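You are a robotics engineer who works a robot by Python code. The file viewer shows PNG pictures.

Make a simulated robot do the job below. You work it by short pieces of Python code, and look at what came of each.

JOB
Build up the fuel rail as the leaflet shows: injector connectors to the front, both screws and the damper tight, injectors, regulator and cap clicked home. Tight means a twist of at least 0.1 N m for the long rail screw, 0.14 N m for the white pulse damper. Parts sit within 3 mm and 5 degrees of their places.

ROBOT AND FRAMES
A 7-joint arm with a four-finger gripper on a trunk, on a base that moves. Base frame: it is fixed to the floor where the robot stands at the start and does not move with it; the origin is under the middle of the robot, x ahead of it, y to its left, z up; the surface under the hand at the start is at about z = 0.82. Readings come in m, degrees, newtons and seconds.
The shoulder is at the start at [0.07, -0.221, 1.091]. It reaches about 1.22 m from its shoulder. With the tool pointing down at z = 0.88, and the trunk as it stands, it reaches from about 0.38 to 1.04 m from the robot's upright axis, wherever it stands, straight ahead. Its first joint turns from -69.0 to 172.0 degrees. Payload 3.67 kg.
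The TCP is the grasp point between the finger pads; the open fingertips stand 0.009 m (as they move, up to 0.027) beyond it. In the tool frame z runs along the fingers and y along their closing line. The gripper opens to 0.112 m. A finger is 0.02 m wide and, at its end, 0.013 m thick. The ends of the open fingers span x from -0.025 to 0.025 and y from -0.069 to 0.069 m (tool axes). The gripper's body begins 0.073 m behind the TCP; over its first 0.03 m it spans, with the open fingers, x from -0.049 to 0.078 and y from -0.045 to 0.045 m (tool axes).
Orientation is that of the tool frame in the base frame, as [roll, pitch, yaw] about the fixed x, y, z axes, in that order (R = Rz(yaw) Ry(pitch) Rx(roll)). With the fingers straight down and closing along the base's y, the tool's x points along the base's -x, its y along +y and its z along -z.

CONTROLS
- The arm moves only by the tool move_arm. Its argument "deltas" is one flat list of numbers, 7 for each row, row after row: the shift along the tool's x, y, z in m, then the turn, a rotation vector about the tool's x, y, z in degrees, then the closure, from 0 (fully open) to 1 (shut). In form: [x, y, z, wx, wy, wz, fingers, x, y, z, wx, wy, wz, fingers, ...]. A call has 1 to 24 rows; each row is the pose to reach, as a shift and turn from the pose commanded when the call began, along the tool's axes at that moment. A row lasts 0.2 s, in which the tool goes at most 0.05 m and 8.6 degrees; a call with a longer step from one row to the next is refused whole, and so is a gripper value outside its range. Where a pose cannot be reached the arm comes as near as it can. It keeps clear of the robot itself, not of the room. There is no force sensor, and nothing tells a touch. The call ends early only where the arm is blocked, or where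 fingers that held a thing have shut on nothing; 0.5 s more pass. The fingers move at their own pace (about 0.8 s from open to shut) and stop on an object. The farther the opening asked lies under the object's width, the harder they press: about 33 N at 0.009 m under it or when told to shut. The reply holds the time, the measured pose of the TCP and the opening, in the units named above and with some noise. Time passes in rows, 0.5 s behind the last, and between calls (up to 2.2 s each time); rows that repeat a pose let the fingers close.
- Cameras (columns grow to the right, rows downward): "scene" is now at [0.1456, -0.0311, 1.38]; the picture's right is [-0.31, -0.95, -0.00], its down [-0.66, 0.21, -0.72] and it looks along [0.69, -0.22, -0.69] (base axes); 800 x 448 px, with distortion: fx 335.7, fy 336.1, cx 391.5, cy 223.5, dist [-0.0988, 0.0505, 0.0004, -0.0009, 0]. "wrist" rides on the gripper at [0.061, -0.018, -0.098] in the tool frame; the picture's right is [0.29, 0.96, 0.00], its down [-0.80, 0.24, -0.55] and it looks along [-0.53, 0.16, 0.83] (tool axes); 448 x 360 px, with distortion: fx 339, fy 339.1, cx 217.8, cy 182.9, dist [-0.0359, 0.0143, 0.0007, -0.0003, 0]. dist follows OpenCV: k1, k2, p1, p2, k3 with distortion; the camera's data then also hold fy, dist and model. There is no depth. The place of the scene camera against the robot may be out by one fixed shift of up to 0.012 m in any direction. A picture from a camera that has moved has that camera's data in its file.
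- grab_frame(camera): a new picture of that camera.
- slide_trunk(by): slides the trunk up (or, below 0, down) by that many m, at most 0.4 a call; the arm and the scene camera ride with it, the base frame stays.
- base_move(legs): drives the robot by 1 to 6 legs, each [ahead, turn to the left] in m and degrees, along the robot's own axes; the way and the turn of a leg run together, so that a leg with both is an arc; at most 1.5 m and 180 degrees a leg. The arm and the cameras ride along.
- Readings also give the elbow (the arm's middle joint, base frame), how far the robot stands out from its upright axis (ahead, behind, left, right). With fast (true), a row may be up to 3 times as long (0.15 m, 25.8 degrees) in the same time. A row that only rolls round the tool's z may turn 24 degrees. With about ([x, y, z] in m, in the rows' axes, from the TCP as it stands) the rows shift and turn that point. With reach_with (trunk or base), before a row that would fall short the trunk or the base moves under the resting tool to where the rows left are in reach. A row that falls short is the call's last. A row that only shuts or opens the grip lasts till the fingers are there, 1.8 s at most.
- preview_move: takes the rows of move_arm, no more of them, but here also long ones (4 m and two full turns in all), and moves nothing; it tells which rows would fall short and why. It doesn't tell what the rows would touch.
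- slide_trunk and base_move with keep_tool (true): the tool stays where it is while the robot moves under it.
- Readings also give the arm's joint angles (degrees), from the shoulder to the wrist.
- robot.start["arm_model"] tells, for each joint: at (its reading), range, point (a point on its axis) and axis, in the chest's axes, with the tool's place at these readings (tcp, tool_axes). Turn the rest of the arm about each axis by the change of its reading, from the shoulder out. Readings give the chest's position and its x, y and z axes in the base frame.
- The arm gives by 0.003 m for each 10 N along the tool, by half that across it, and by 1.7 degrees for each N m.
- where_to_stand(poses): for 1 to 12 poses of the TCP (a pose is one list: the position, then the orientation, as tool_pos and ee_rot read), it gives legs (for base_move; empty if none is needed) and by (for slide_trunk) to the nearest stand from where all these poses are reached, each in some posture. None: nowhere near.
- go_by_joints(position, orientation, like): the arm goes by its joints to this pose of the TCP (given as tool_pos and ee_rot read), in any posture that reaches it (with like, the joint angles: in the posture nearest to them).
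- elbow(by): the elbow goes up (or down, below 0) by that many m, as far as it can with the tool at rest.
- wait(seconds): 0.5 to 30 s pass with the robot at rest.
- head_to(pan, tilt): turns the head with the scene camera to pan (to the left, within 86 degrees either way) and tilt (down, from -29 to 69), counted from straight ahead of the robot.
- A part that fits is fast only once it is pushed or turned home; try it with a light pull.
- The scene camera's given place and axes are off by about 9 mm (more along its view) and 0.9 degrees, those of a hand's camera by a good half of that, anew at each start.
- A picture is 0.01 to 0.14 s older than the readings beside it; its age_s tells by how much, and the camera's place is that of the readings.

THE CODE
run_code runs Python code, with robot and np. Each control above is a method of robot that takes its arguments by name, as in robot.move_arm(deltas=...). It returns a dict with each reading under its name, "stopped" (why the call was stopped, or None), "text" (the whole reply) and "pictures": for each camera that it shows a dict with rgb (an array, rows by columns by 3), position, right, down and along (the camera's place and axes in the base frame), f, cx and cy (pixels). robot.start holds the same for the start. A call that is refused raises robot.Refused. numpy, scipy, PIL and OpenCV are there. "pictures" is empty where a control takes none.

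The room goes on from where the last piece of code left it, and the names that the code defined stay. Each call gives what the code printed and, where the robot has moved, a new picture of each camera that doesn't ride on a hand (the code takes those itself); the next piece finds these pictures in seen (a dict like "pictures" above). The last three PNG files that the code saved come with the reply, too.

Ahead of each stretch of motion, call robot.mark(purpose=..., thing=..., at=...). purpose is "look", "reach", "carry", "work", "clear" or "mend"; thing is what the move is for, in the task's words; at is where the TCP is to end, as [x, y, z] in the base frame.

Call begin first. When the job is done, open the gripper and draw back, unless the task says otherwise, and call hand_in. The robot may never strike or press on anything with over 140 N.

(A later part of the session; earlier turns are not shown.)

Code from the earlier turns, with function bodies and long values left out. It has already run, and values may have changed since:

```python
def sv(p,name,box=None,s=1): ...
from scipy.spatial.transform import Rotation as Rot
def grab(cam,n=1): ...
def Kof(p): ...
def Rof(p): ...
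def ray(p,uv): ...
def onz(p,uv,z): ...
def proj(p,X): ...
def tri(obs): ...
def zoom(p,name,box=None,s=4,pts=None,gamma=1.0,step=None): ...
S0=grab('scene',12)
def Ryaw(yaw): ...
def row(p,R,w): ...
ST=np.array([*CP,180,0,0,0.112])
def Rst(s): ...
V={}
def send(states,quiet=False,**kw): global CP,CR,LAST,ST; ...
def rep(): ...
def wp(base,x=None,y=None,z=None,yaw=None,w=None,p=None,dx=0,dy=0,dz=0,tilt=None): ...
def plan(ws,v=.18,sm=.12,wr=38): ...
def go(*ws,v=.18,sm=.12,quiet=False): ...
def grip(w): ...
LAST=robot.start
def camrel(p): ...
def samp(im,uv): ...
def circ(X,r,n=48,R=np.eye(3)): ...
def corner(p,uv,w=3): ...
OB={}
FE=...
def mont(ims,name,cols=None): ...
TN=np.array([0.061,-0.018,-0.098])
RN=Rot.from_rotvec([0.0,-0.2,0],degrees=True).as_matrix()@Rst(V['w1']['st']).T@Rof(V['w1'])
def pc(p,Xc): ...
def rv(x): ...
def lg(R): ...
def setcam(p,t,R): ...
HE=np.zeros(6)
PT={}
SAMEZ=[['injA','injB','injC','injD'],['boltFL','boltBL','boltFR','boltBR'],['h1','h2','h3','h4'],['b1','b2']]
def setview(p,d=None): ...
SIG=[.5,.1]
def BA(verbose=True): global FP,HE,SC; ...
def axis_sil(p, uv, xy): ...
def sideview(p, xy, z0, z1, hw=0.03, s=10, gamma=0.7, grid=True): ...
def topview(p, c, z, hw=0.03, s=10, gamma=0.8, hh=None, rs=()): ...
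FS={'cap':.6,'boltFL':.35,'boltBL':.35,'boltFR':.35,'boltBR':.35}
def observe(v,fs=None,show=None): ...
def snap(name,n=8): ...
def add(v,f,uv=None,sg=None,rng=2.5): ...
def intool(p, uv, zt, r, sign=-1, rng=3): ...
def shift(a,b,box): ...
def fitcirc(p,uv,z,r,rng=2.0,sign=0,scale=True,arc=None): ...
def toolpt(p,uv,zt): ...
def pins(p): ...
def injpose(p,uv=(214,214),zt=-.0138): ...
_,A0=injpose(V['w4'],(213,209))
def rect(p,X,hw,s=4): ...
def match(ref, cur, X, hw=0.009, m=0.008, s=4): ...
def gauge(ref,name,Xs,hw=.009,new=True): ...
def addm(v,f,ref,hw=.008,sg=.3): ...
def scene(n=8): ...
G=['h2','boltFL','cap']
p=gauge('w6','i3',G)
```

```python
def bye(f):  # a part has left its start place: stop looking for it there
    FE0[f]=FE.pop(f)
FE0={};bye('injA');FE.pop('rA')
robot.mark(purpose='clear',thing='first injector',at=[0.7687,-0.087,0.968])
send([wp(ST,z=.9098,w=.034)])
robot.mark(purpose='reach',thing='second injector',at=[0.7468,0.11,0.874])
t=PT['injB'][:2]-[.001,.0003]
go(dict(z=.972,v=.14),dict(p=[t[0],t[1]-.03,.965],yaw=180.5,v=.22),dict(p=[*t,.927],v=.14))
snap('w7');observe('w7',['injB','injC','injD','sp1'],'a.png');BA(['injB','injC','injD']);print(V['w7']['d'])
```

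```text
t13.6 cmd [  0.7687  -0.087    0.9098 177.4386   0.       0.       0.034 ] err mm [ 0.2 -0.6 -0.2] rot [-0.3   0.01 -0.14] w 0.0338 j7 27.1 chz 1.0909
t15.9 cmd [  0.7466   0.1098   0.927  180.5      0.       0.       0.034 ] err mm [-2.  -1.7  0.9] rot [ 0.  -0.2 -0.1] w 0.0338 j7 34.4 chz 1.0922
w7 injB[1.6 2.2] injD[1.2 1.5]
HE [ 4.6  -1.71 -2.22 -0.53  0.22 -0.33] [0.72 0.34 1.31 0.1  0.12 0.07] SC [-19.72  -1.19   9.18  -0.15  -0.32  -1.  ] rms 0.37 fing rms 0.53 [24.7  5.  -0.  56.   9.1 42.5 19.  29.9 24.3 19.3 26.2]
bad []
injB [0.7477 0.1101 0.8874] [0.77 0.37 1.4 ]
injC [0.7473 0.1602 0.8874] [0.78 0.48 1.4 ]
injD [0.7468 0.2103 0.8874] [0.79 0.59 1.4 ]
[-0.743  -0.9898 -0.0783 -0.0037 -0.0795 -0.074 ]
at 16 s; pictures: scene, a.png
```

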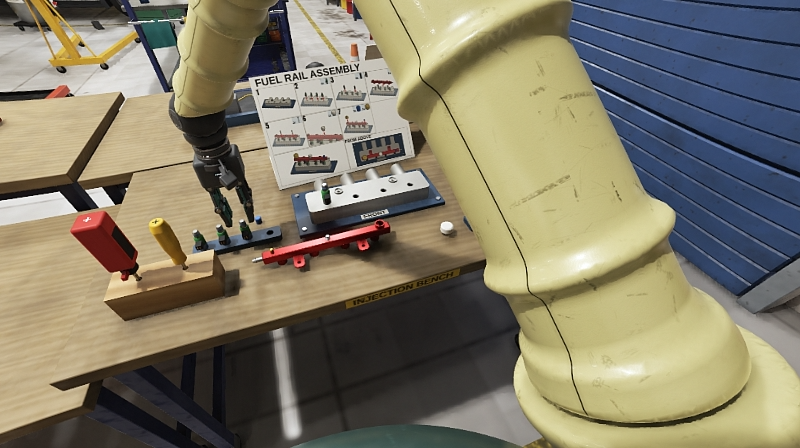

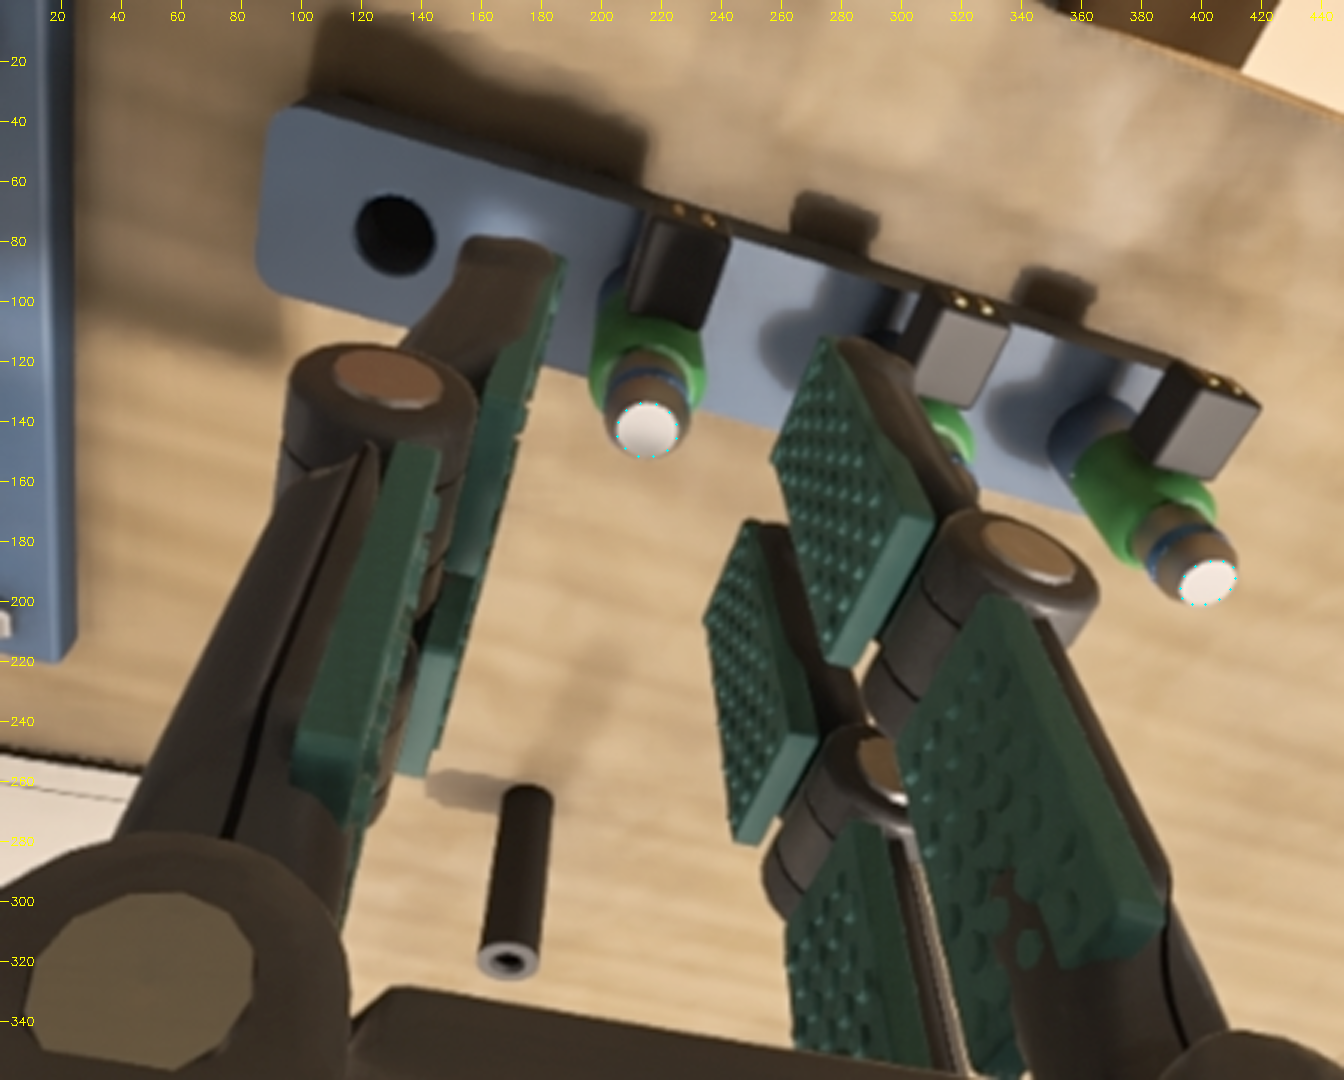

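```python
def takeinj(f,nm):
    t=PT[f][:2]-[.001,.0003]+[0,.0005]
    go(dict(p=[*t,.874],w=.030),v=.08);grip(0);bye(f)
takeinj('injB','second')
robot.mark(purpose='carry',thing='second injector',at=[0.769,-0.159,0.91])
go(dict(dz=.03,v=.07),dict(p=[0.750,0.07,0.975]),dict(p=[0.760,-0.05,0.997],v=.22),dict(p=[0.767,-0.15,0.99],v=.2))
snap('w8');T,a=injpose(V['w8'])
FE['I1']=(.923,.0048,-1);PT['I1']=np.r_[PT['h1'][:2],.9232];SAMEZ.append(['I1','I2','I3','I4'])
observe('w8',['h2','h3','h4','b1','I1'],'a.png')
```

```text
t17.2 cmd [  0.7467   0.1103   0.874  180.5      0.       0.       0.03  ] err mm [-0.3 -0.4 -1.3] rot [ 0.1 -0.1 -0.1] w 0.0312 j7 35.4 chz 1.0921
t17.7 cmd [  0.7467   0.1103   0.874  180.5      0.       0.       0.    ] err mm [ 0.2 -1.1 -0.4] rot [ 0.  -0.1 -0.1] w 0.0166 j7 35.4 chz 1.0921
t20.4 cmd [  0.767  -0.15    0.99  180.5     0.      0.      0.   ] err mm [ 0.2 -2.1  1.5] rot [ 0.1 -0.1  0. ] w 0.0166 j7 21.0 chz 1.0917
uv [213.5 212.5] tool mm [ -0.26   0.02 -13.8 ] r 4.66 e 0.09
pins [[228.2, 105.8], [241.7, 109.3]] [26.3 -0.  27.5] ccw 0.04
w8 h2[ 1.7 -0.6] h3[ 2.3 -0.4] I1[ 2.4 -1. ]
at 20 s; pictures: scene, a.png
```

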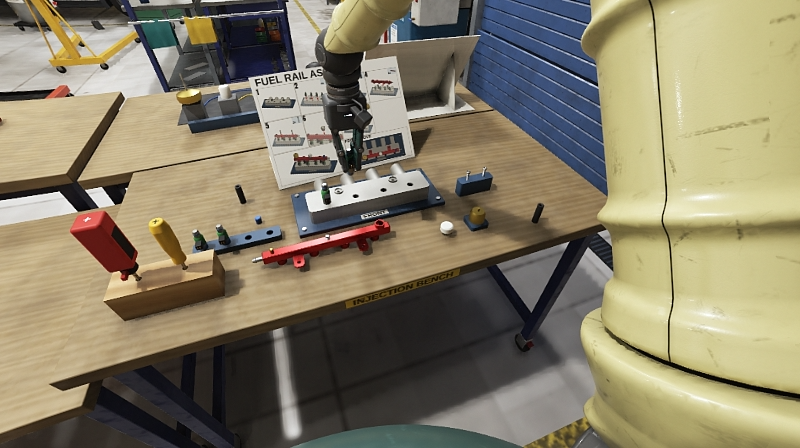

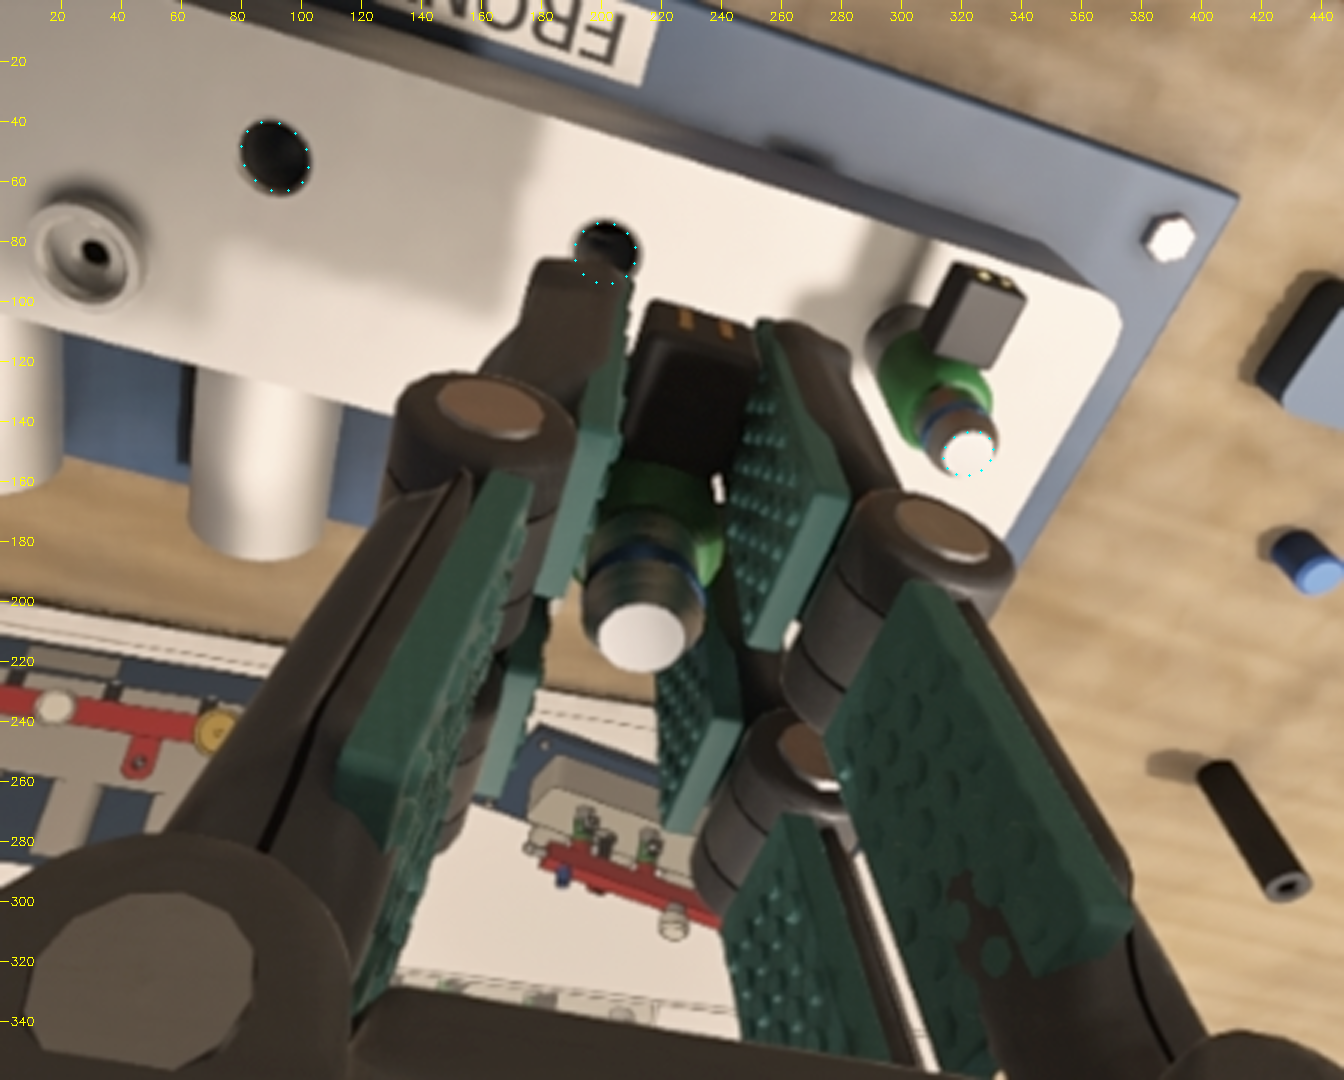

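```python
OB['w8','h2']=(OB['w8','h2'][0],.5);addm('w8','boltFL','w6');FE['sp1']=(.8717,.0029,2);add('w8','sp1',sg=.4);add('w7','sp1',sg=.4)
FE['b2']=FE['b1'];add('w8','b2',(31.5,83.7));PT['b2']=onz(V['w8'],OB['w8','b2'][0],PT['b1'][2])
SIG[0]=.7
BA(['h1','h2','h3','h4','b1','b2','I1']);print(V['w8']['d'])
def overhole(hf,T,a,nm,fs):
    yaw=180.5-(a-A0);off=(Ryaw(yaw)@T)[:2]*.8;tg=PT[hf][:2]-off
    go(dict(p=[*tg,0.95],yaw=yaw),dict(z=.931,v=.08),v=.12)
    snap(nm);observe(nm,fs);BA([hf]);e=PT[hf][:2]-off-V[nm]['P'][:2];print('corr',e*1e3,V[nm]['d']);return e
e=overhole('h2',T,a,'w9',['h3','I1','b2'])
assert np.abs(e).max()<.002
robot.mark(purpose='work',thing='second injector',at=[*ST[:2],0.9094])
go(dict(z=.926,dx=e[0],dy=e[1]),dict(z=.912),dict(z=.902,v=.02),v=.035)
G=['h3','I1','b2'];p=gauge('w9','i4',G,.008);injpose(p);zoom(p,'a.png',None,2);
```

```text
w8 boltFL match 0.99 [ 1.5 -1.1]
w8 sp1 [428.4 295.3] [ 0.6 -2. ] r 2.24 e 0.2
w7 sp1 [168.6 321. ] [-0.1 -0. ] r 4.06 e 0.13
w8 b2 [31.2 83.9] [-0.3  0.2] r 2.44 e 0.09
HE [ 4.52 -1.68 -2.3  -0.51  0.27 -0.33] [0.72 0.34 1.31 0.1  0.13 0.07] SC [-19.47  -1.37   9.4   -0.14  -0.29  -1.01] rms 0.36 fing rms 0.53 [24.7  5.  -0.  56.   9.1 42.6 19.  29.9 24.3 19.3 26.2]
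bad []
I1 [ 0.7951 -0.0547  0.86  ] [ 80.67 101.43 200.  ]
b1 [ 0.8004 -0.1217  0.8717] [1.5  0.84 2.92]
b2 [ 0.802  -0.2655  0.8717] [1.47 1.34 2.93]
h1 [ 0.7696 -0.087   0.8688] [0.84 0.38 1.63]
h2 [ 0.7703 -0.159   0.8688] [0.85 0.51 1.62]
h3 [ 0.7712 -0.2309  0.8688] [0.89 0.69 1.63]
h4 [ 0.7724 -0.3034  0.8688] [2.23 1.6  1.63]
[ 0.4429 -1.524   0.9359  0.0873 -0.1206 -0.0411]
t21.8 cmd [  0.7701  -0.1591   0.931  180.3371   0.       0.       0.    ] err mm [ 0.3 -0.9  2. ] rot [ 0.1  -0.1   0.06] w 0.0166 j7 20.9 chz 1.0917
w9 h3[ 1.1 -1.6]
HE [ 4.48 -1.65 -2.31 -0.51  0.29 -0.32] [0.72 0.34 1.31 0.1  0.13 0.06] SC [-19.67  -1.36   9.66  -0.12  -0.27  -1.03] rms 0.36 fing rms 0.53 [24.7  5.  -0.  56.   9.1 42.6 19.1 29.9 24.3 19.3 26.2]
bad []
h2 [ 0.7703 -0.1592  0.8686] [0.84 0.46 1.6 ]
corr [-0.4176  0.3509] [ 0.3903 -0.4874  0.6745  0.056  -0.0702  0.0393]
t23.4 cmd [  0.7697  -0.1587   0.902  180.3371   0.       0.       0.    ] err mm [ 0.  -0.6  8.2] rot [ 0.   -0.2   0.06] w 0.0166 j7 21.0 chz 1.0913
i4 actual [ 0.7695 -0.1593  0.9101] dev [-0.15 -0.6   8.12  0.06 -0.26  0.05] match [0.99, 0, 0.2] rms 0.08
uv [213.3 212.8] tool mm [ -0.43   0.01 -13.8 ] r 4.68 e 0.14
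pins [[228.0, 106.4], [241.5, 109.5]] [26.3 -0.  27.5] ccw 0.0
at 23 s; pictures: scene, a.png
```

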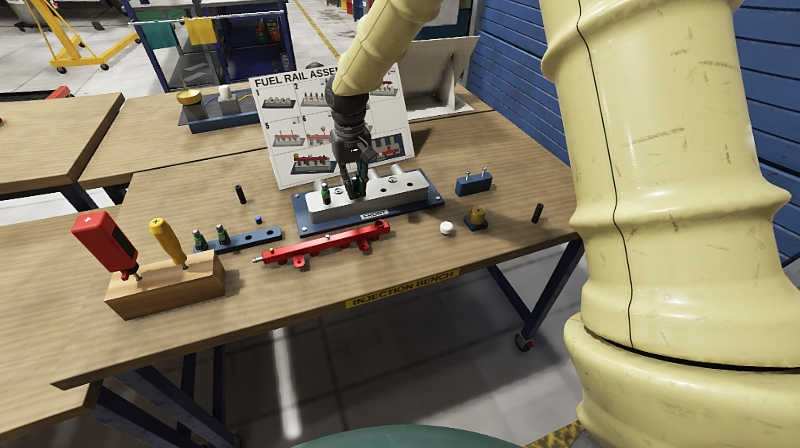

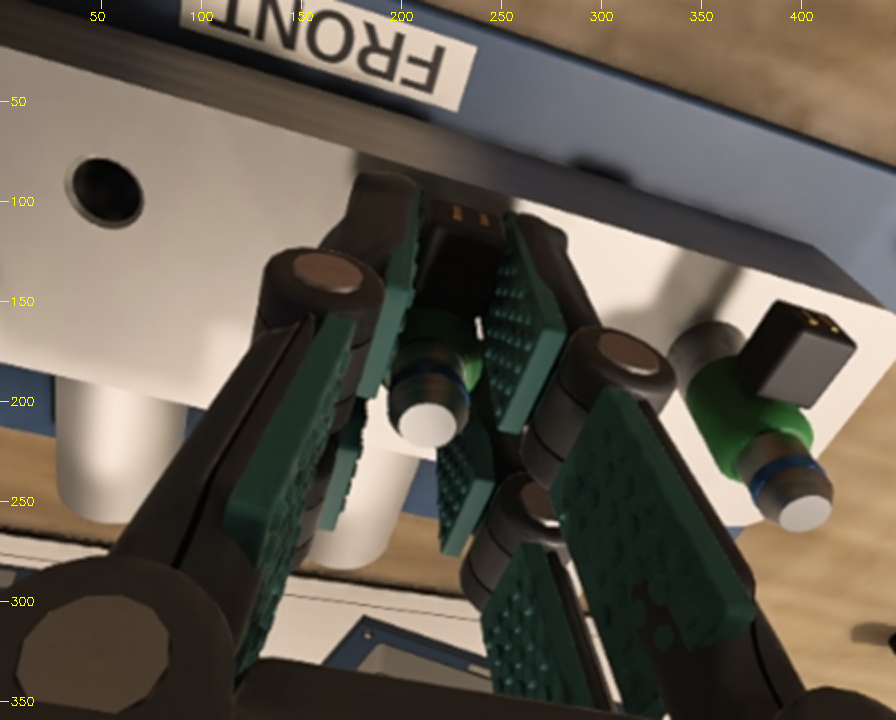

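```python
PT['I1']=np.r_[PT['h1'][:2],.9232];observe('w9',['I1']);BA(['I1','h1'])
gauge('w9','i4',['h3','I1'],.007,False)
go(dict(z=.912),v=.03)
p=gauge('i4','i5',['h3','I1'],.008)
```

```text
w9 I1[0.5 0.8]
HE [ 4.48 -1.67 -2.3  -0.52  0.29 -0.33] [0.72 0.33 1.31 0.1  0.13 0.06] SC [-19.83  -1.52   9.64  -0.11  -0.28  -1.03] rms 0.36 fing rms 0.53 [24.6  5.  -0.  56.   9.1 42.6 19.  29.9 24.3 19.3 26.2]
bad []
I1 [ 0.7689 -0.0878  0.9248] [1.02 1.02 2.1 ]
h1 [ 0.7697 -0.0871  0.8684] [0.82 0.36 1.59]
i4 actual [ 0.7694 -0.1592  0.9106] dev [-0.28 -0.45  8.6   0.09 -0.24 -0.01] match [0.99, 0.86] rms 0.43
t24.2 cmd [  0.7697  -0.1587   0.912  180.3371   0.       0.       0.    ] err mm [ 0.  -0.5 -1.8] rot [ 0.   -0.1   0.06] w 0.0166 j7 21.0 chz 1.092
i5 actual [ 0.7695 -0.1591  0.9106] dev [-0.22 -0.44 -1.39  0.08 -0.16 -0.01] match [1.0, 1.0] rms 0.37
at 24 s; pictures: scene
```

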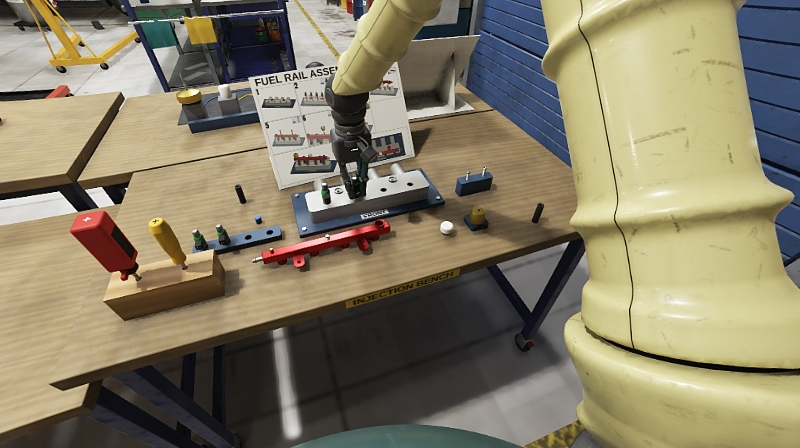

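```python
print('yhole',tri([(S0,(184.3,267.5)),(V['w0'],(389,119))]))
print(onz(S0,(184.3,267.5),.886),onz(S0,(138,278.4),.886))
Y=onz(S0,(184.3,267.5),.886);D=onz(S0,(138,278.4),.886)
print(axis_sil(S0,(155,221),Y),axis_sil(S0,(86.5,218.7),D))
S=scene()
P=V['i5']['P'];R=V['i5']['R']
box=np.array([[x,y,z] for x in(-.049,.078) for y in(-.045,.045) for z in(-.073,-.103)]+[list(TN+HE[:3]*1e-3)])
zoom(S,'a.png',(310,60,400,210),8,proj(S,P+box@R.T),gamma=.6)
mont([sideview(S0,Y,.87,1.05,.05,5),sideview(S0,D,.87,1.05,.06,5)],'b.png')
zoom(S0,'c.png',(150,20,310,200),6,proj(S0,V['w0']['P']+box@V['w0']['R'].T),gamma=.6);
```

```text
yhole (array([0.6415, 0.2209, 0.8869]), [array([0.2, 0. ]), array([0.3, 0.2])])
[0.6427 0.2217 0.886 ] [0.6425 0.3067 0.886 ]
(1.8, 1.0101) (0.1, 1.0424)
at 24 s; pictures: a.png, b.png, c.png
```

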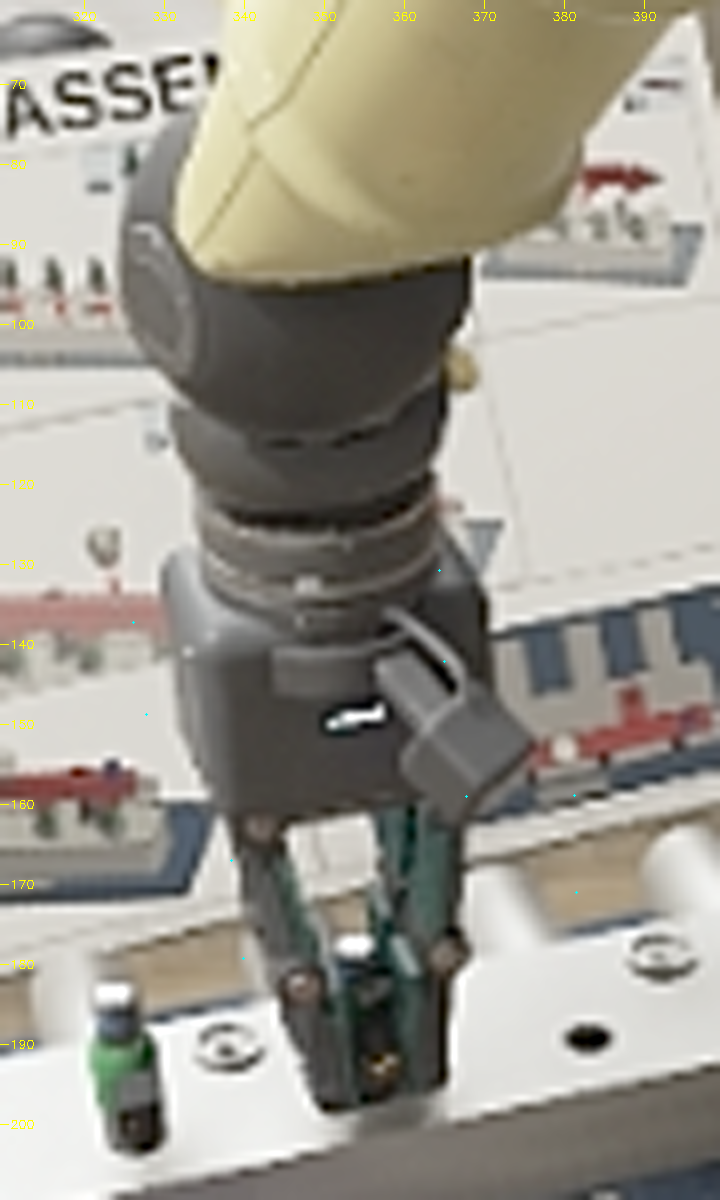

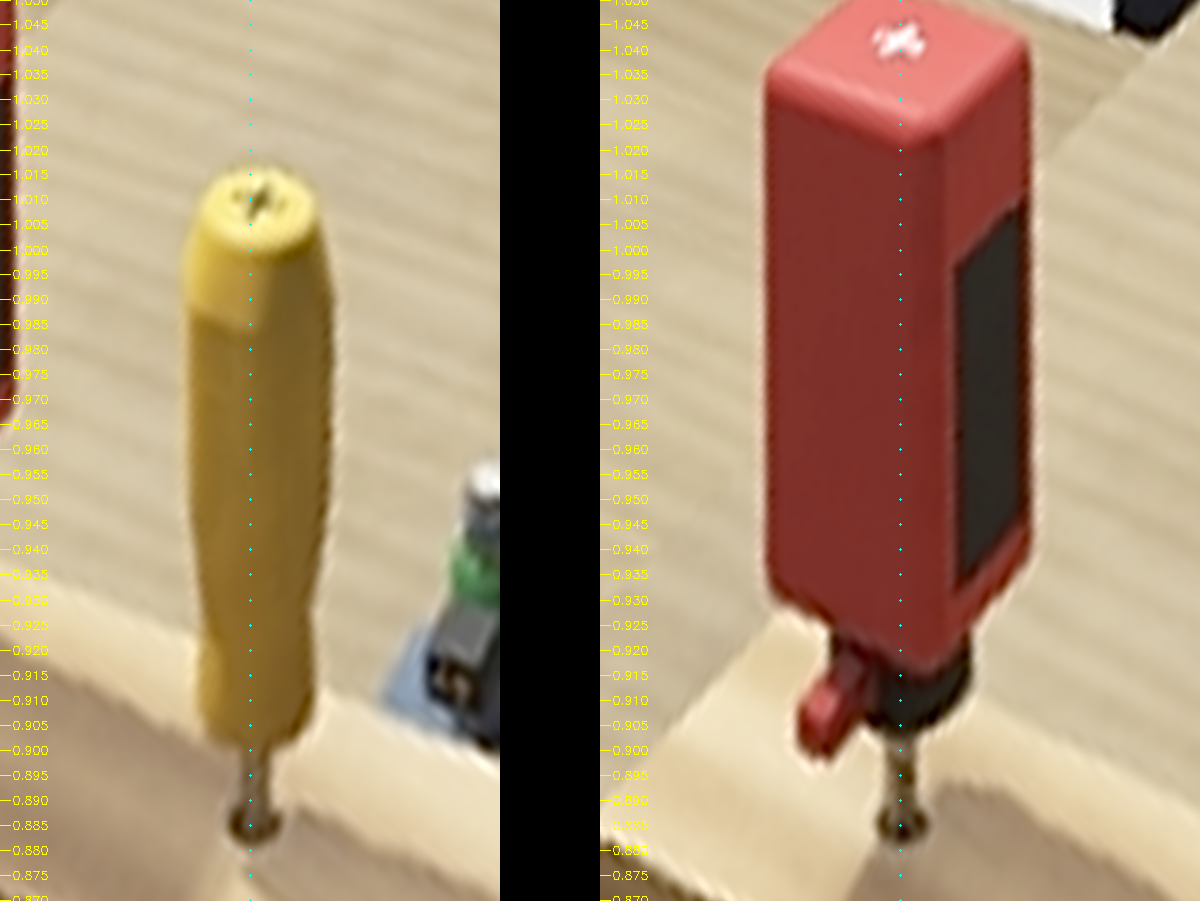

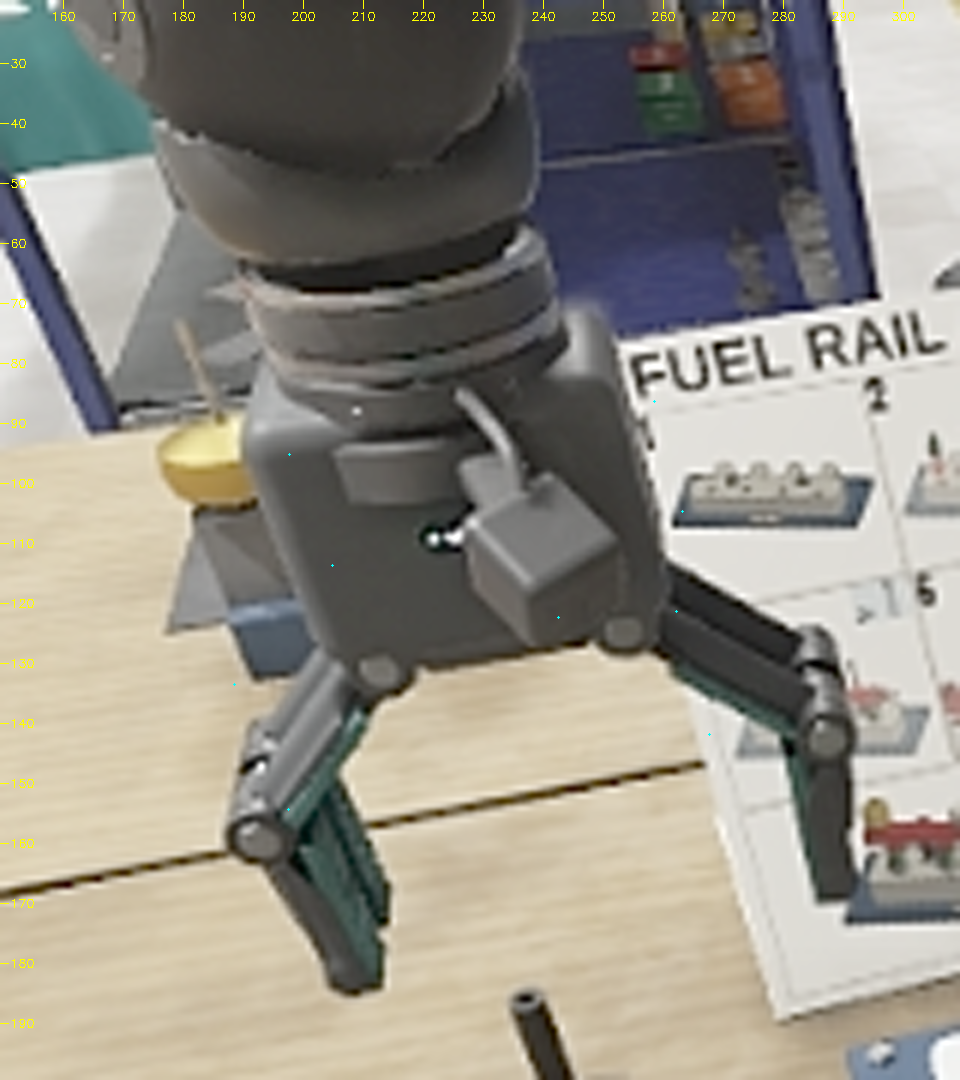

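```python
def astool(S,v):
    q=dict(S);setcam(q,v['R'].T@(S['position']-v['P']),v['R'].T@Rof(S));return q
qa=astool(S0,V['w0']);qb=astool(S,V['i5']);HC=[]
for ua,ub in zip([(227,107),(241.5,98.5),(253,109),(238,118)],[(359.5,153),(368,146.5),(376,153),(367,160.5)]):
    X,e_=tri([(qa,ua),(qb,ub)]);HC.append(X);print(X,e_)
Rh=rv(HE[3:])@RN;HM=np.array([TN+HE[:3]*1e-3+Rh@[a*.014,b*.014,-c] for a in(-1,0,1) for b in(-1,0,1) for c in(0,.028)])
print(proj(qa,HM[[1,5,13,17]]),HM[[1,5,13,17]])
for yaw in(180.5,183):
    Wd=np.array([.746,.21,.874])+HM@Ryaw(yaw).T;print(yaw,np.linalg.norm(Wd[:,:2]-[.643,.2195],axis=1).min()-.015)
robot.mark(purpose='clear',thing='second injector',at=[*ST[:2],0.968])
send([wp(ST,z=.910,w=.034)])
def toinj(f,nm,name,yaw=180.5):
    t=PT[f][:2]-[.0007,.0003]
    robot.mark(purpose='reach',thing=name,at=[*t,0.874])
    go(dict(z=.975,v=.14),dict(p=[t[0]+.003,t[1]-.03,.968],yaw=yaw,v=.23),dict(p=[*t,.927],v=.14))
    snap(nm);observe(nm,[g for g in('injC','injD','sp1') if g in FE]);BA([f]);print(V[nm]['d']);zoom(V[nm],'a.png',None,2)
toinj('injC','w10','third injector')
```

```text
[ 0.0619 -0.005  -0.1193] [array([-0.6,  2.4]), array([ 0.5, -1.5])]
[ 0.0554 -0.0249 -0.1257] [array([-0.5,  1.6]), array([ 0.4, -1. ])]
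[ 0.0711 -0.0367 -0.1166] [array([-0.4,  1.3]), array([ 0.3, -0.8])]
[ 0.0781 -0.0157 -0.1093] [array([-0.7,  2.7]), array([ 0.5, -1.6])]
[[256.8309 115.551 ]
 [247.6218  97.5694]
 [234.4317 121.8252]
 [225.2232 103.2582]] [[ 0.0872 -0.0412 -0.1158]
 [ 0.0649 -0.0345 -0.1312]
 [ 0.0955 -0.0144 -0.1161]
 [ 0.0731 -0.0077 -0.1315]]
180.5 0.010913901017135772
183 0.01510069867072356
t25.0 cmd [  0.7697  -0.1587   0.91   180.3371   0.       0.       0.034 ] err mm [ 0.4 -0.6  0.2] rot [ 0.1  -0.2   0.06] w 0.0341 j7 21.0 chz 1.0923
t27.9 cmd [  0.7464   0.1597   0.927  180.5      0.       0.       0.034 ] err mm [ 0.  -0.9  0.4] rot [ 0.  -0.1 -0.1] w 0.0341 j7 38.5 chz 1.0925
w10 injC[ 1.2 -0.8]
HE [ 4.45 -1.68 -2.32 -0.51  0.3  -0.34] [0.72 0.33 1.31 0.1  0.12 0.06] SC [-19.85  -1.6    9.8   -0.11  -0.27  -1.02] rms 0.35 fing rms 0.52 [24.6  5.  -0.  56.   9.1 42.6 19.1 29.9 24.3 19.3 26.2]
bad []
injC [0.747  0.16   0.8872] [0.77 0.41 1.39]
[ 0.3294 -0.4041  0.0664  0.0147 -0.0734 -0.0429]
at 28 s; pictures: scene, a.png
```

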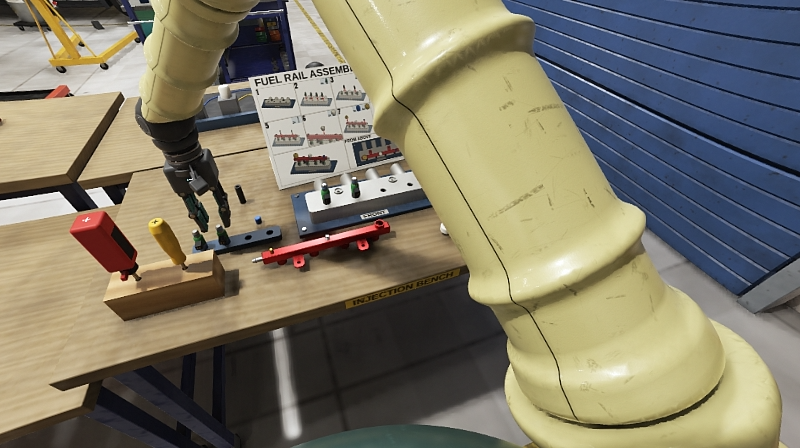

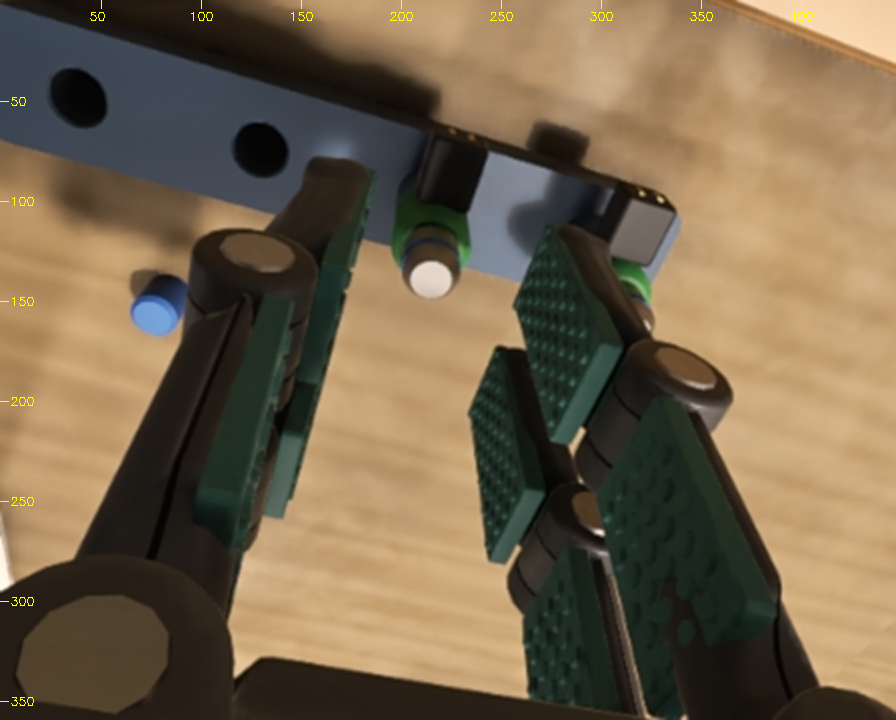

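```python
OB['w10','cap']=(np.array([76.7,157.2]),.5)
takeinj('injC','third')
robot.mark(purpose='carry',thing='third injector',at=[0.771,-0.231,0.91])
go(dict(dz=.03,v=.07),dict(p=[0.752,0.11,0.96]),dict(p=[0.762,-0.04,0.997],v=.23),dict(p=[0.768,-0.226,0.995],v=.22))
snap('w11');T,a=injpose(V['w11'])
FE['I2']=FE['I1'];PT['I2']=np.r_[PT['h2'][:2],.924]
observe('w11',['h3','h4','b1','b2','I1','I2'],'a.png');BA(['h3','h4','b1','b2','I1','I2'])
e=overhole('h3',T,a,'w12',['h4','I2','b1'])
```

```text
t29.3 cmd [  0.746    0.1602   0.874  180.5      0.       0.       0.03  ] err mm [ 0.2 -0.9 -0.1] rot [ 0.  -0.1 -0.1] w 0.0315 j7 41.9 chz 1.0923
t29.8 cmd [  0.746    0.1602   0.874  180.5      0.       0.       0.    ] err mm [ 0.6 -1.1 -0.4] rot [ 0.1 -0.1 -0.1] w 0.0166 j7 41.8 chz 1.0923
t33.2 cmd [  0.768  -0.226   0.995 180.5     0.      0.      0.   ] err mm [ 1.6 -2.2 -1.4] rot [ 0.  -0.1 -0.1] w 0.0166 j7 21.1 chz 1.0925
uv [213.4 214.2] tool mm [ -0.97   0.2  -13.8 ] r 4.7 e 0.06
pins [[241.8, 111.0], [228.1, 106.1]] [26.6 -0.1 27.5] ccw 0.15
w11 h4[ 4.5 -1.1]
HE [ 4.46 -1.69 -2.33 -0.51  0.3  -0.34] [0.72 0.33 1.31 0.09 0.12 0.06] SC [-19.61  -2.04   9.23  -0.06  -0.28  -1.01] rms 0.36 fing rms 0.52 [24.6  5.  -0.  56.   9.1 42.6 19.1 29.9 24.3 19.4 26.2]
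bad []
I1 [ 0.7689 -0.0878  0.9248] [1.02 1.01 2.1 ]
b1 [ 0.8005 -0.1219  0.8712] [1.47 0.81 2.87]
b2 [ 0.802  -0.2659  0.8712] [1.44 1.24 2.87]
h3 [ 0.771  -0.2311  0.8684] [0.85 0.55 1.58]
h4 [ 0.7713 -0.3027  0.8684] [0.97 0.74 1.58]
t34.7 cmd [  0.7703  -0.2313   0.931  180.2205   0.       0.       0.    ] err mm [ 0.3 -2.4 -0.9] rot [ 0.1  -0.1   0.18] w 0.0166 j7 21.3 chz 1.0925
w12 h4[1.8 0. ]
HE [ 4.46 -1.67 -2.33 -0.51  0.3  -0.33] [0.72 0.32 1.31 0.09 0.12 0.06] SC [-19.73  -1.88   9.37  -0.08  -0.28  -1.02] rms 0.35 fing rms 0.52 [24.6  5.  -0.  56.   9.1 42.6 19.1 29.9 24.3 19.3 26.2]
bad []
h3 [ 0.771  -0.2312  0.8684] [0.84 0.55 1.57]
corr [-0.3567  1.3162] [ 0.3465 -1.3265 -0.559   0.0425 -0.0543  0.0894]
at 35 s; pictures: scene, a.png
```

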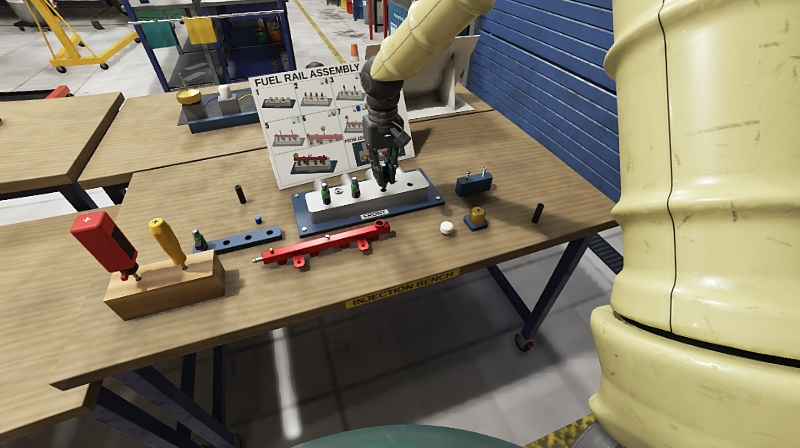

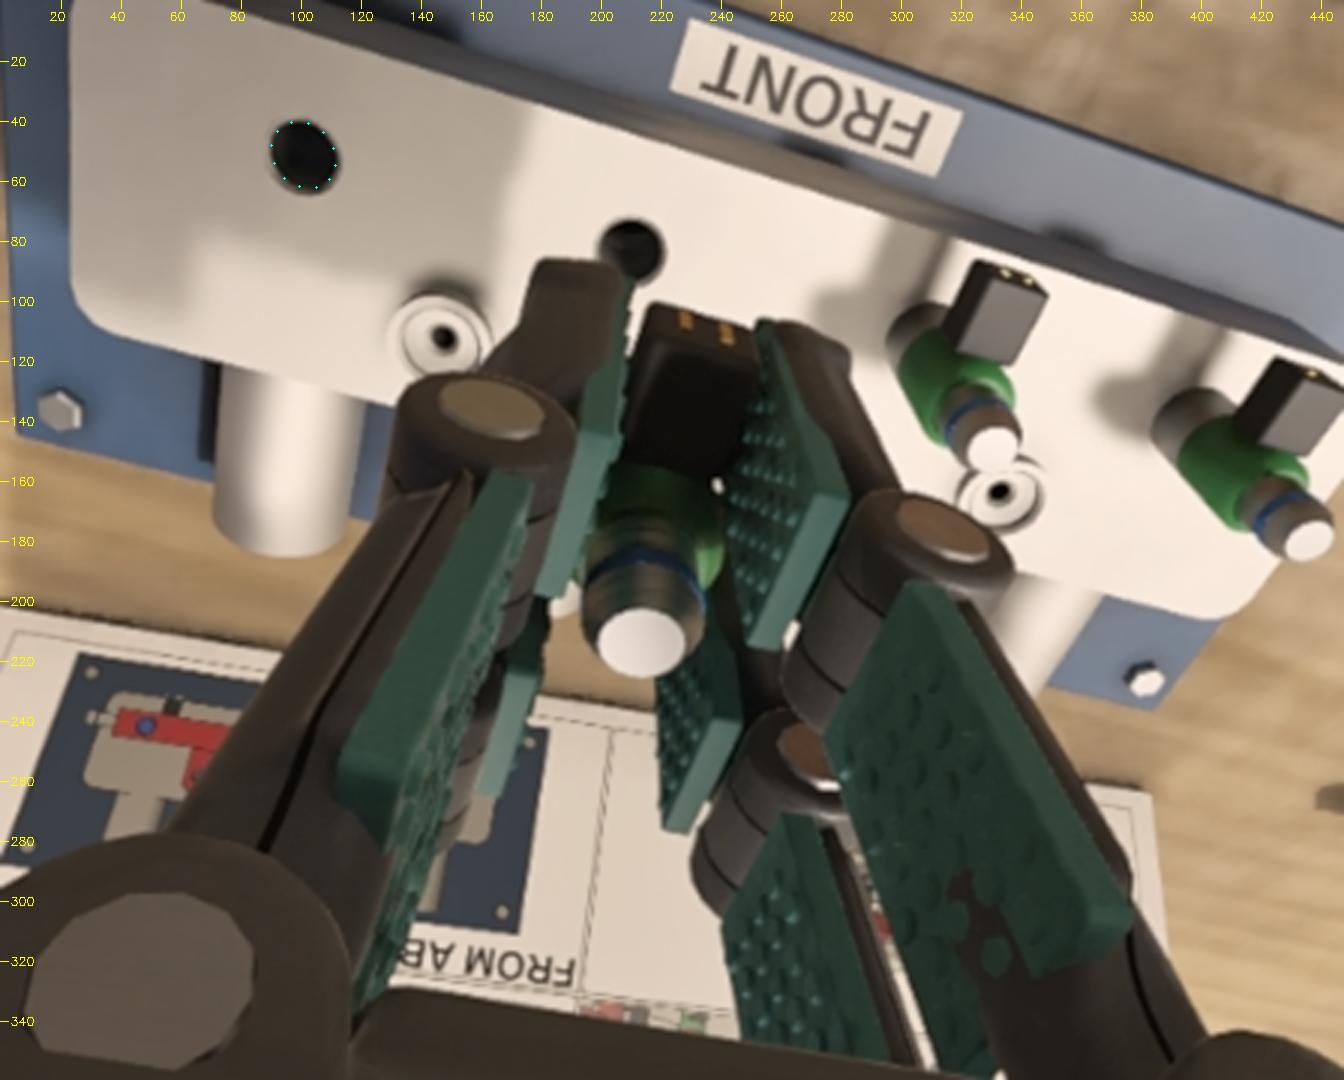

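```python
def snap(name,n=8):
    p=grab('wrist',n);p['st']=ST.copy();p['rd']=r={k:v for k,v in LAST.items() if k not in('pictures','arm_model')};p['raw']=(p['position'].copy(),Rof(p));V[name]=p
    Rc=Rst(ST);setview(p,.75*np.r_[(np.array(r['tool_pos'])-ST[:3])*1e3,.5*lg(Rot.from_euler('xyz',r['ee_rot'],degrees=True).as_matrix()@Rc.T)+.5*lg(p['raw'][1]@RN.T@Rc.T)]);return p
FE['b1']=FE['b2']=(.871,.0026,2);FS.update(b1=.4,b2=.4)
observe('w11',['h3','h4','b1','b2','I1','I2']);observe('w12',['h4','I2','b1','b2']);add('w11','boltBL',(381.8,226.5),.5);add('w11','b1');add('w11','b2');add('w5','b1')
FE['boltBR']=FE['boltBL'];OB['w11','boltBR']=(np.array([19,137.]),.5);PT['boltBR']=onz(V['w11'],(19,137),.834)
BA(['h1','h2','h3','h4','b1','b2','I1','I2'])
e=PT['h3'][:2]-(Ryaw(ST[3])@T)[:2]*.8-V['w12']['P'][:2];print(e)
def pressinj(e,ref,G,name):
    assert np.abs(e).max()<.0022
    robot.mark(purpose='work',thing=name,at=[*ST[:2],0.9098])
    go(dict(z=.926,dx=e[0],dy=e[1]),dict(z=.912),dict(z=.902,v=.02),v=.035)
    p=gauge(ref,ref+'p',G,.007);injpose(p)
    assert p['P'][2]<.9115
    go(dict(z=p['P'][2]+.0024),v=.035);p=gauge(ref+'p',ref+'q',G,.008);zoom(p,'a.png',None,2)
pressinj(e,'w12',['h4','I2'],'third injector')
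```

```text
w11 h3[ 1.  -0.3] h4[ 0. -0.] b2[-0.4 -0.4] I1[ 1.9 -0. ] I2[ 2.2 -0.6]
w12 h4[-0. -0.] I2[ 1.6 -0.5]
w11 boltBL [382.  227.4] [0.2 0.9] r 5.39 e 0.07
w11 b1 [332.6 163.4] [-1.2 -0.5] r 2.09 e 0.07
w11 b2 [147.3 112.1] [-0.4 -0.4] r 2.45 e 0.07
w5 b1 [ 76.8 105. ] [-0.3 -0. ] r 2.58 e 0.08
HE [ 4.44 -1.56 -2.37 -0.47  0.32 -0.31] [0.72 0.31 1.31 0.09 0.12 0.06] SC [-19.66  -1.61   9.59  -0.09  -0.26  -1.04] rms 0.35 fing rms 0.52 [24.7  5.  -0.  56.   9.1 42.6 19.1 29.9 24.3 19.4 26.2]
bad []
I1 [ 0.7688 -0.0876  0.9247] [0.79 0.61 1.5 ]
I2 [ 0.7696 -0.1594  0.9247] [0.79 0.48 1.5 ]
b1 [ 0.8015 -0.1227  0.8691] [0.81 0.4  1.45]
b2 [ 0.8029 -0.2668  0.8691] [0.83 0.5  1.46]
h1 [ 0.7695 -0.087   0.8686] [0.78 0.34 1.46]
h2 [ 0.7702 -0.1592  0.8686] [0.78 0.39 1.46]
h3 [ 0.7708 -0.2311  0.8686] [0.78 0.4  1.46]
h4 [ 0.7714 -0.3032  0.8686] [0.8  0.55 1.46]
[-0.0005  0.0016]
t36.3 cmd [  0.7697  -0.2297   0.902  180.2205   0.       0.       0.    ] err mm [-1.  -1.8  8.7] rot [ 0.   -0.2   0.18] w 0.0166 j7 22.2 chz 1.0909
w12p actual [ 0.7692 -0.2308  0.9107] dev [-0.54 -1.04  8.71 -0.01 -0.26  0.18] match [0.99, 0.84] rms 0.38
uv [213.3 214.4] tool mm [ -1.05   0.22 -13.8 ] r 4.72 e 0.07
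pins [[241.8, 110.7], [228.2, 106.2]] [26.7 -0.1 27.5] ccw 0.14
t37.1 cmd [  0.7697  -0.2297   0.9131 180.2205   0.       0.       0.    ] err mm [-0.9 -1.8 -2.4] rot [ 0.   -0.1   0.18] w 0.0166 j7 22.1 chz 1.089
w12q actual [ 0.7692 -0.2308  0.9107] dev [-0.49 -1.04 -2.4  -0.   -0.17  0.21] match [1.0, 1.0] rms 0.37
at 37 s; pictures: scene, a.png
```

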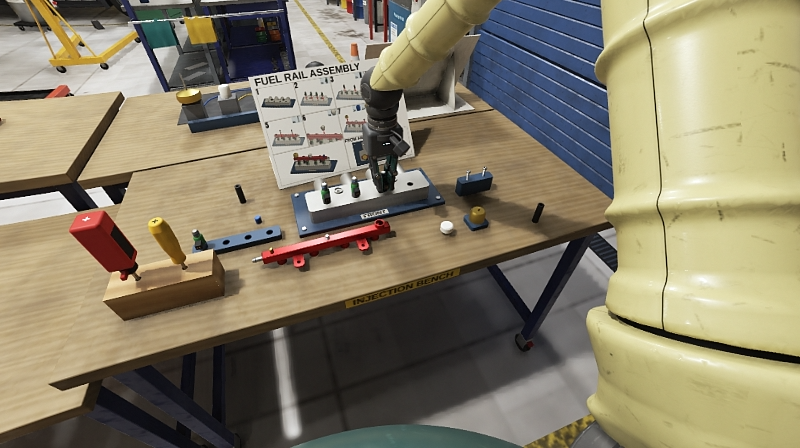

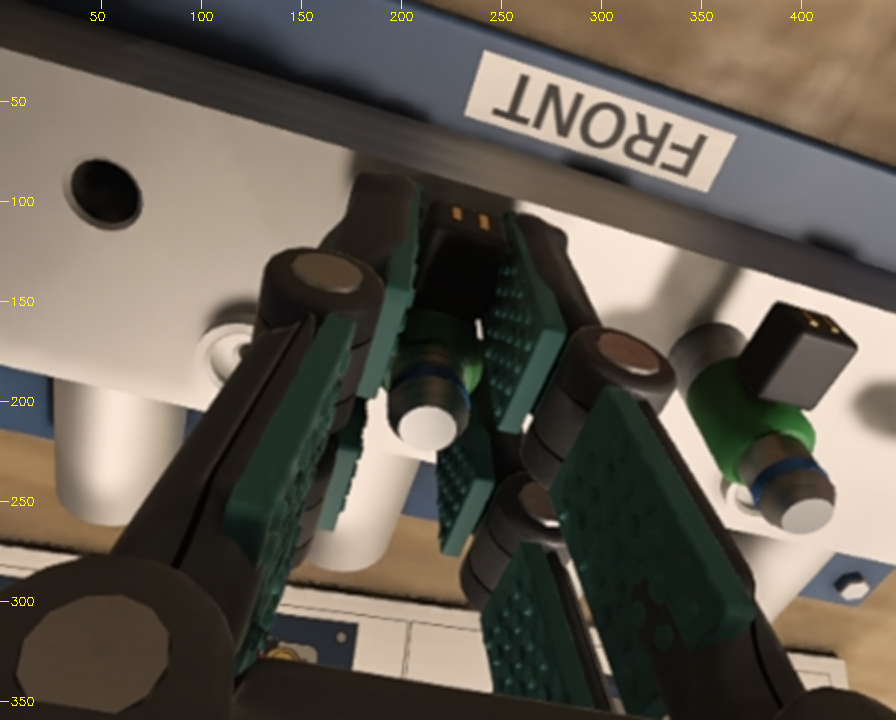

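```python
robot.mark(purpose='clear',thing='third injector',at=[*ST[:2],0.968])
send([wp(ST,z=.911,w=.034)])
toinj('injD','w13','fourth injector',181.5)
print(LAST['text'])
```

```text
t37.8 cmd [  0.7697  -0.2297   0.911  180.2205   0.       0.       0.034 ] err mm [ 1.4 -0.5  0.5] rot [ 0.1  -0.1   0.18] w 0.034 j7 22.1 chz 1.0895
t41.3 cmd [  0.7458   0.2098   0.927  181.5      0.       0.       0.034 ] err mm [-0.7  0.5 -0.4] rot [ 0.  -0.1 -0.2] w 0.034 j7 45.4 chz 1.0909
w13 injD[-0.9 -0.8]
HE [ 4.43 -1.52 -2.37 -0.45  0.32 -0.31] [0.72 0.31 1.31 0.09 0.12 0.06] SC [-19.28  -1.52   9.45  -0.1   -0.26  -1.05] rms 0.35 fing rms 0.52 [24.6  5.  -0.  56.   9.1 42.6 19.1 29.9 24.3 19.3 26.2]
bad []
injD [0.7464 0.2098 0.8874] [0.76 0.42 1.38]
[-0.2339  0.6244 -0.3426  0.0104 -0.0538 -0.0998]
t: 41.3
tool_pos: [0.7451, 0.2103, 0.9266]
ee_rot: [-180.0, 0.1, -178.7]
grip_width: 0.034
joint angles: [132.8, -14.1, 34.8, 82.0, -20.8, -53.2, 45.4]
elbow: [0.4564, -0.0757, 1.4044]
joints allow a turn about the tool's z of: [20.0, -240.0]
trunk travel left (down, up): [-0.539, 0.301]
robot x, y, heading: [0.0047, 0.0009, -0.2]
stands out: [0.813, 0.28, 0.3, 0.303]
chest position: [0.0008, 0.0004, 1.0909]
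chest axes: [[1.0, 0.0001, 0.0001], [-0.0001, 1.0, -0.0002], [-0.0001, 0.0002, 1.0]]
head pan, tilt: [-17.9, 43.7]
at 41 s; pictures: scene, a.png
```

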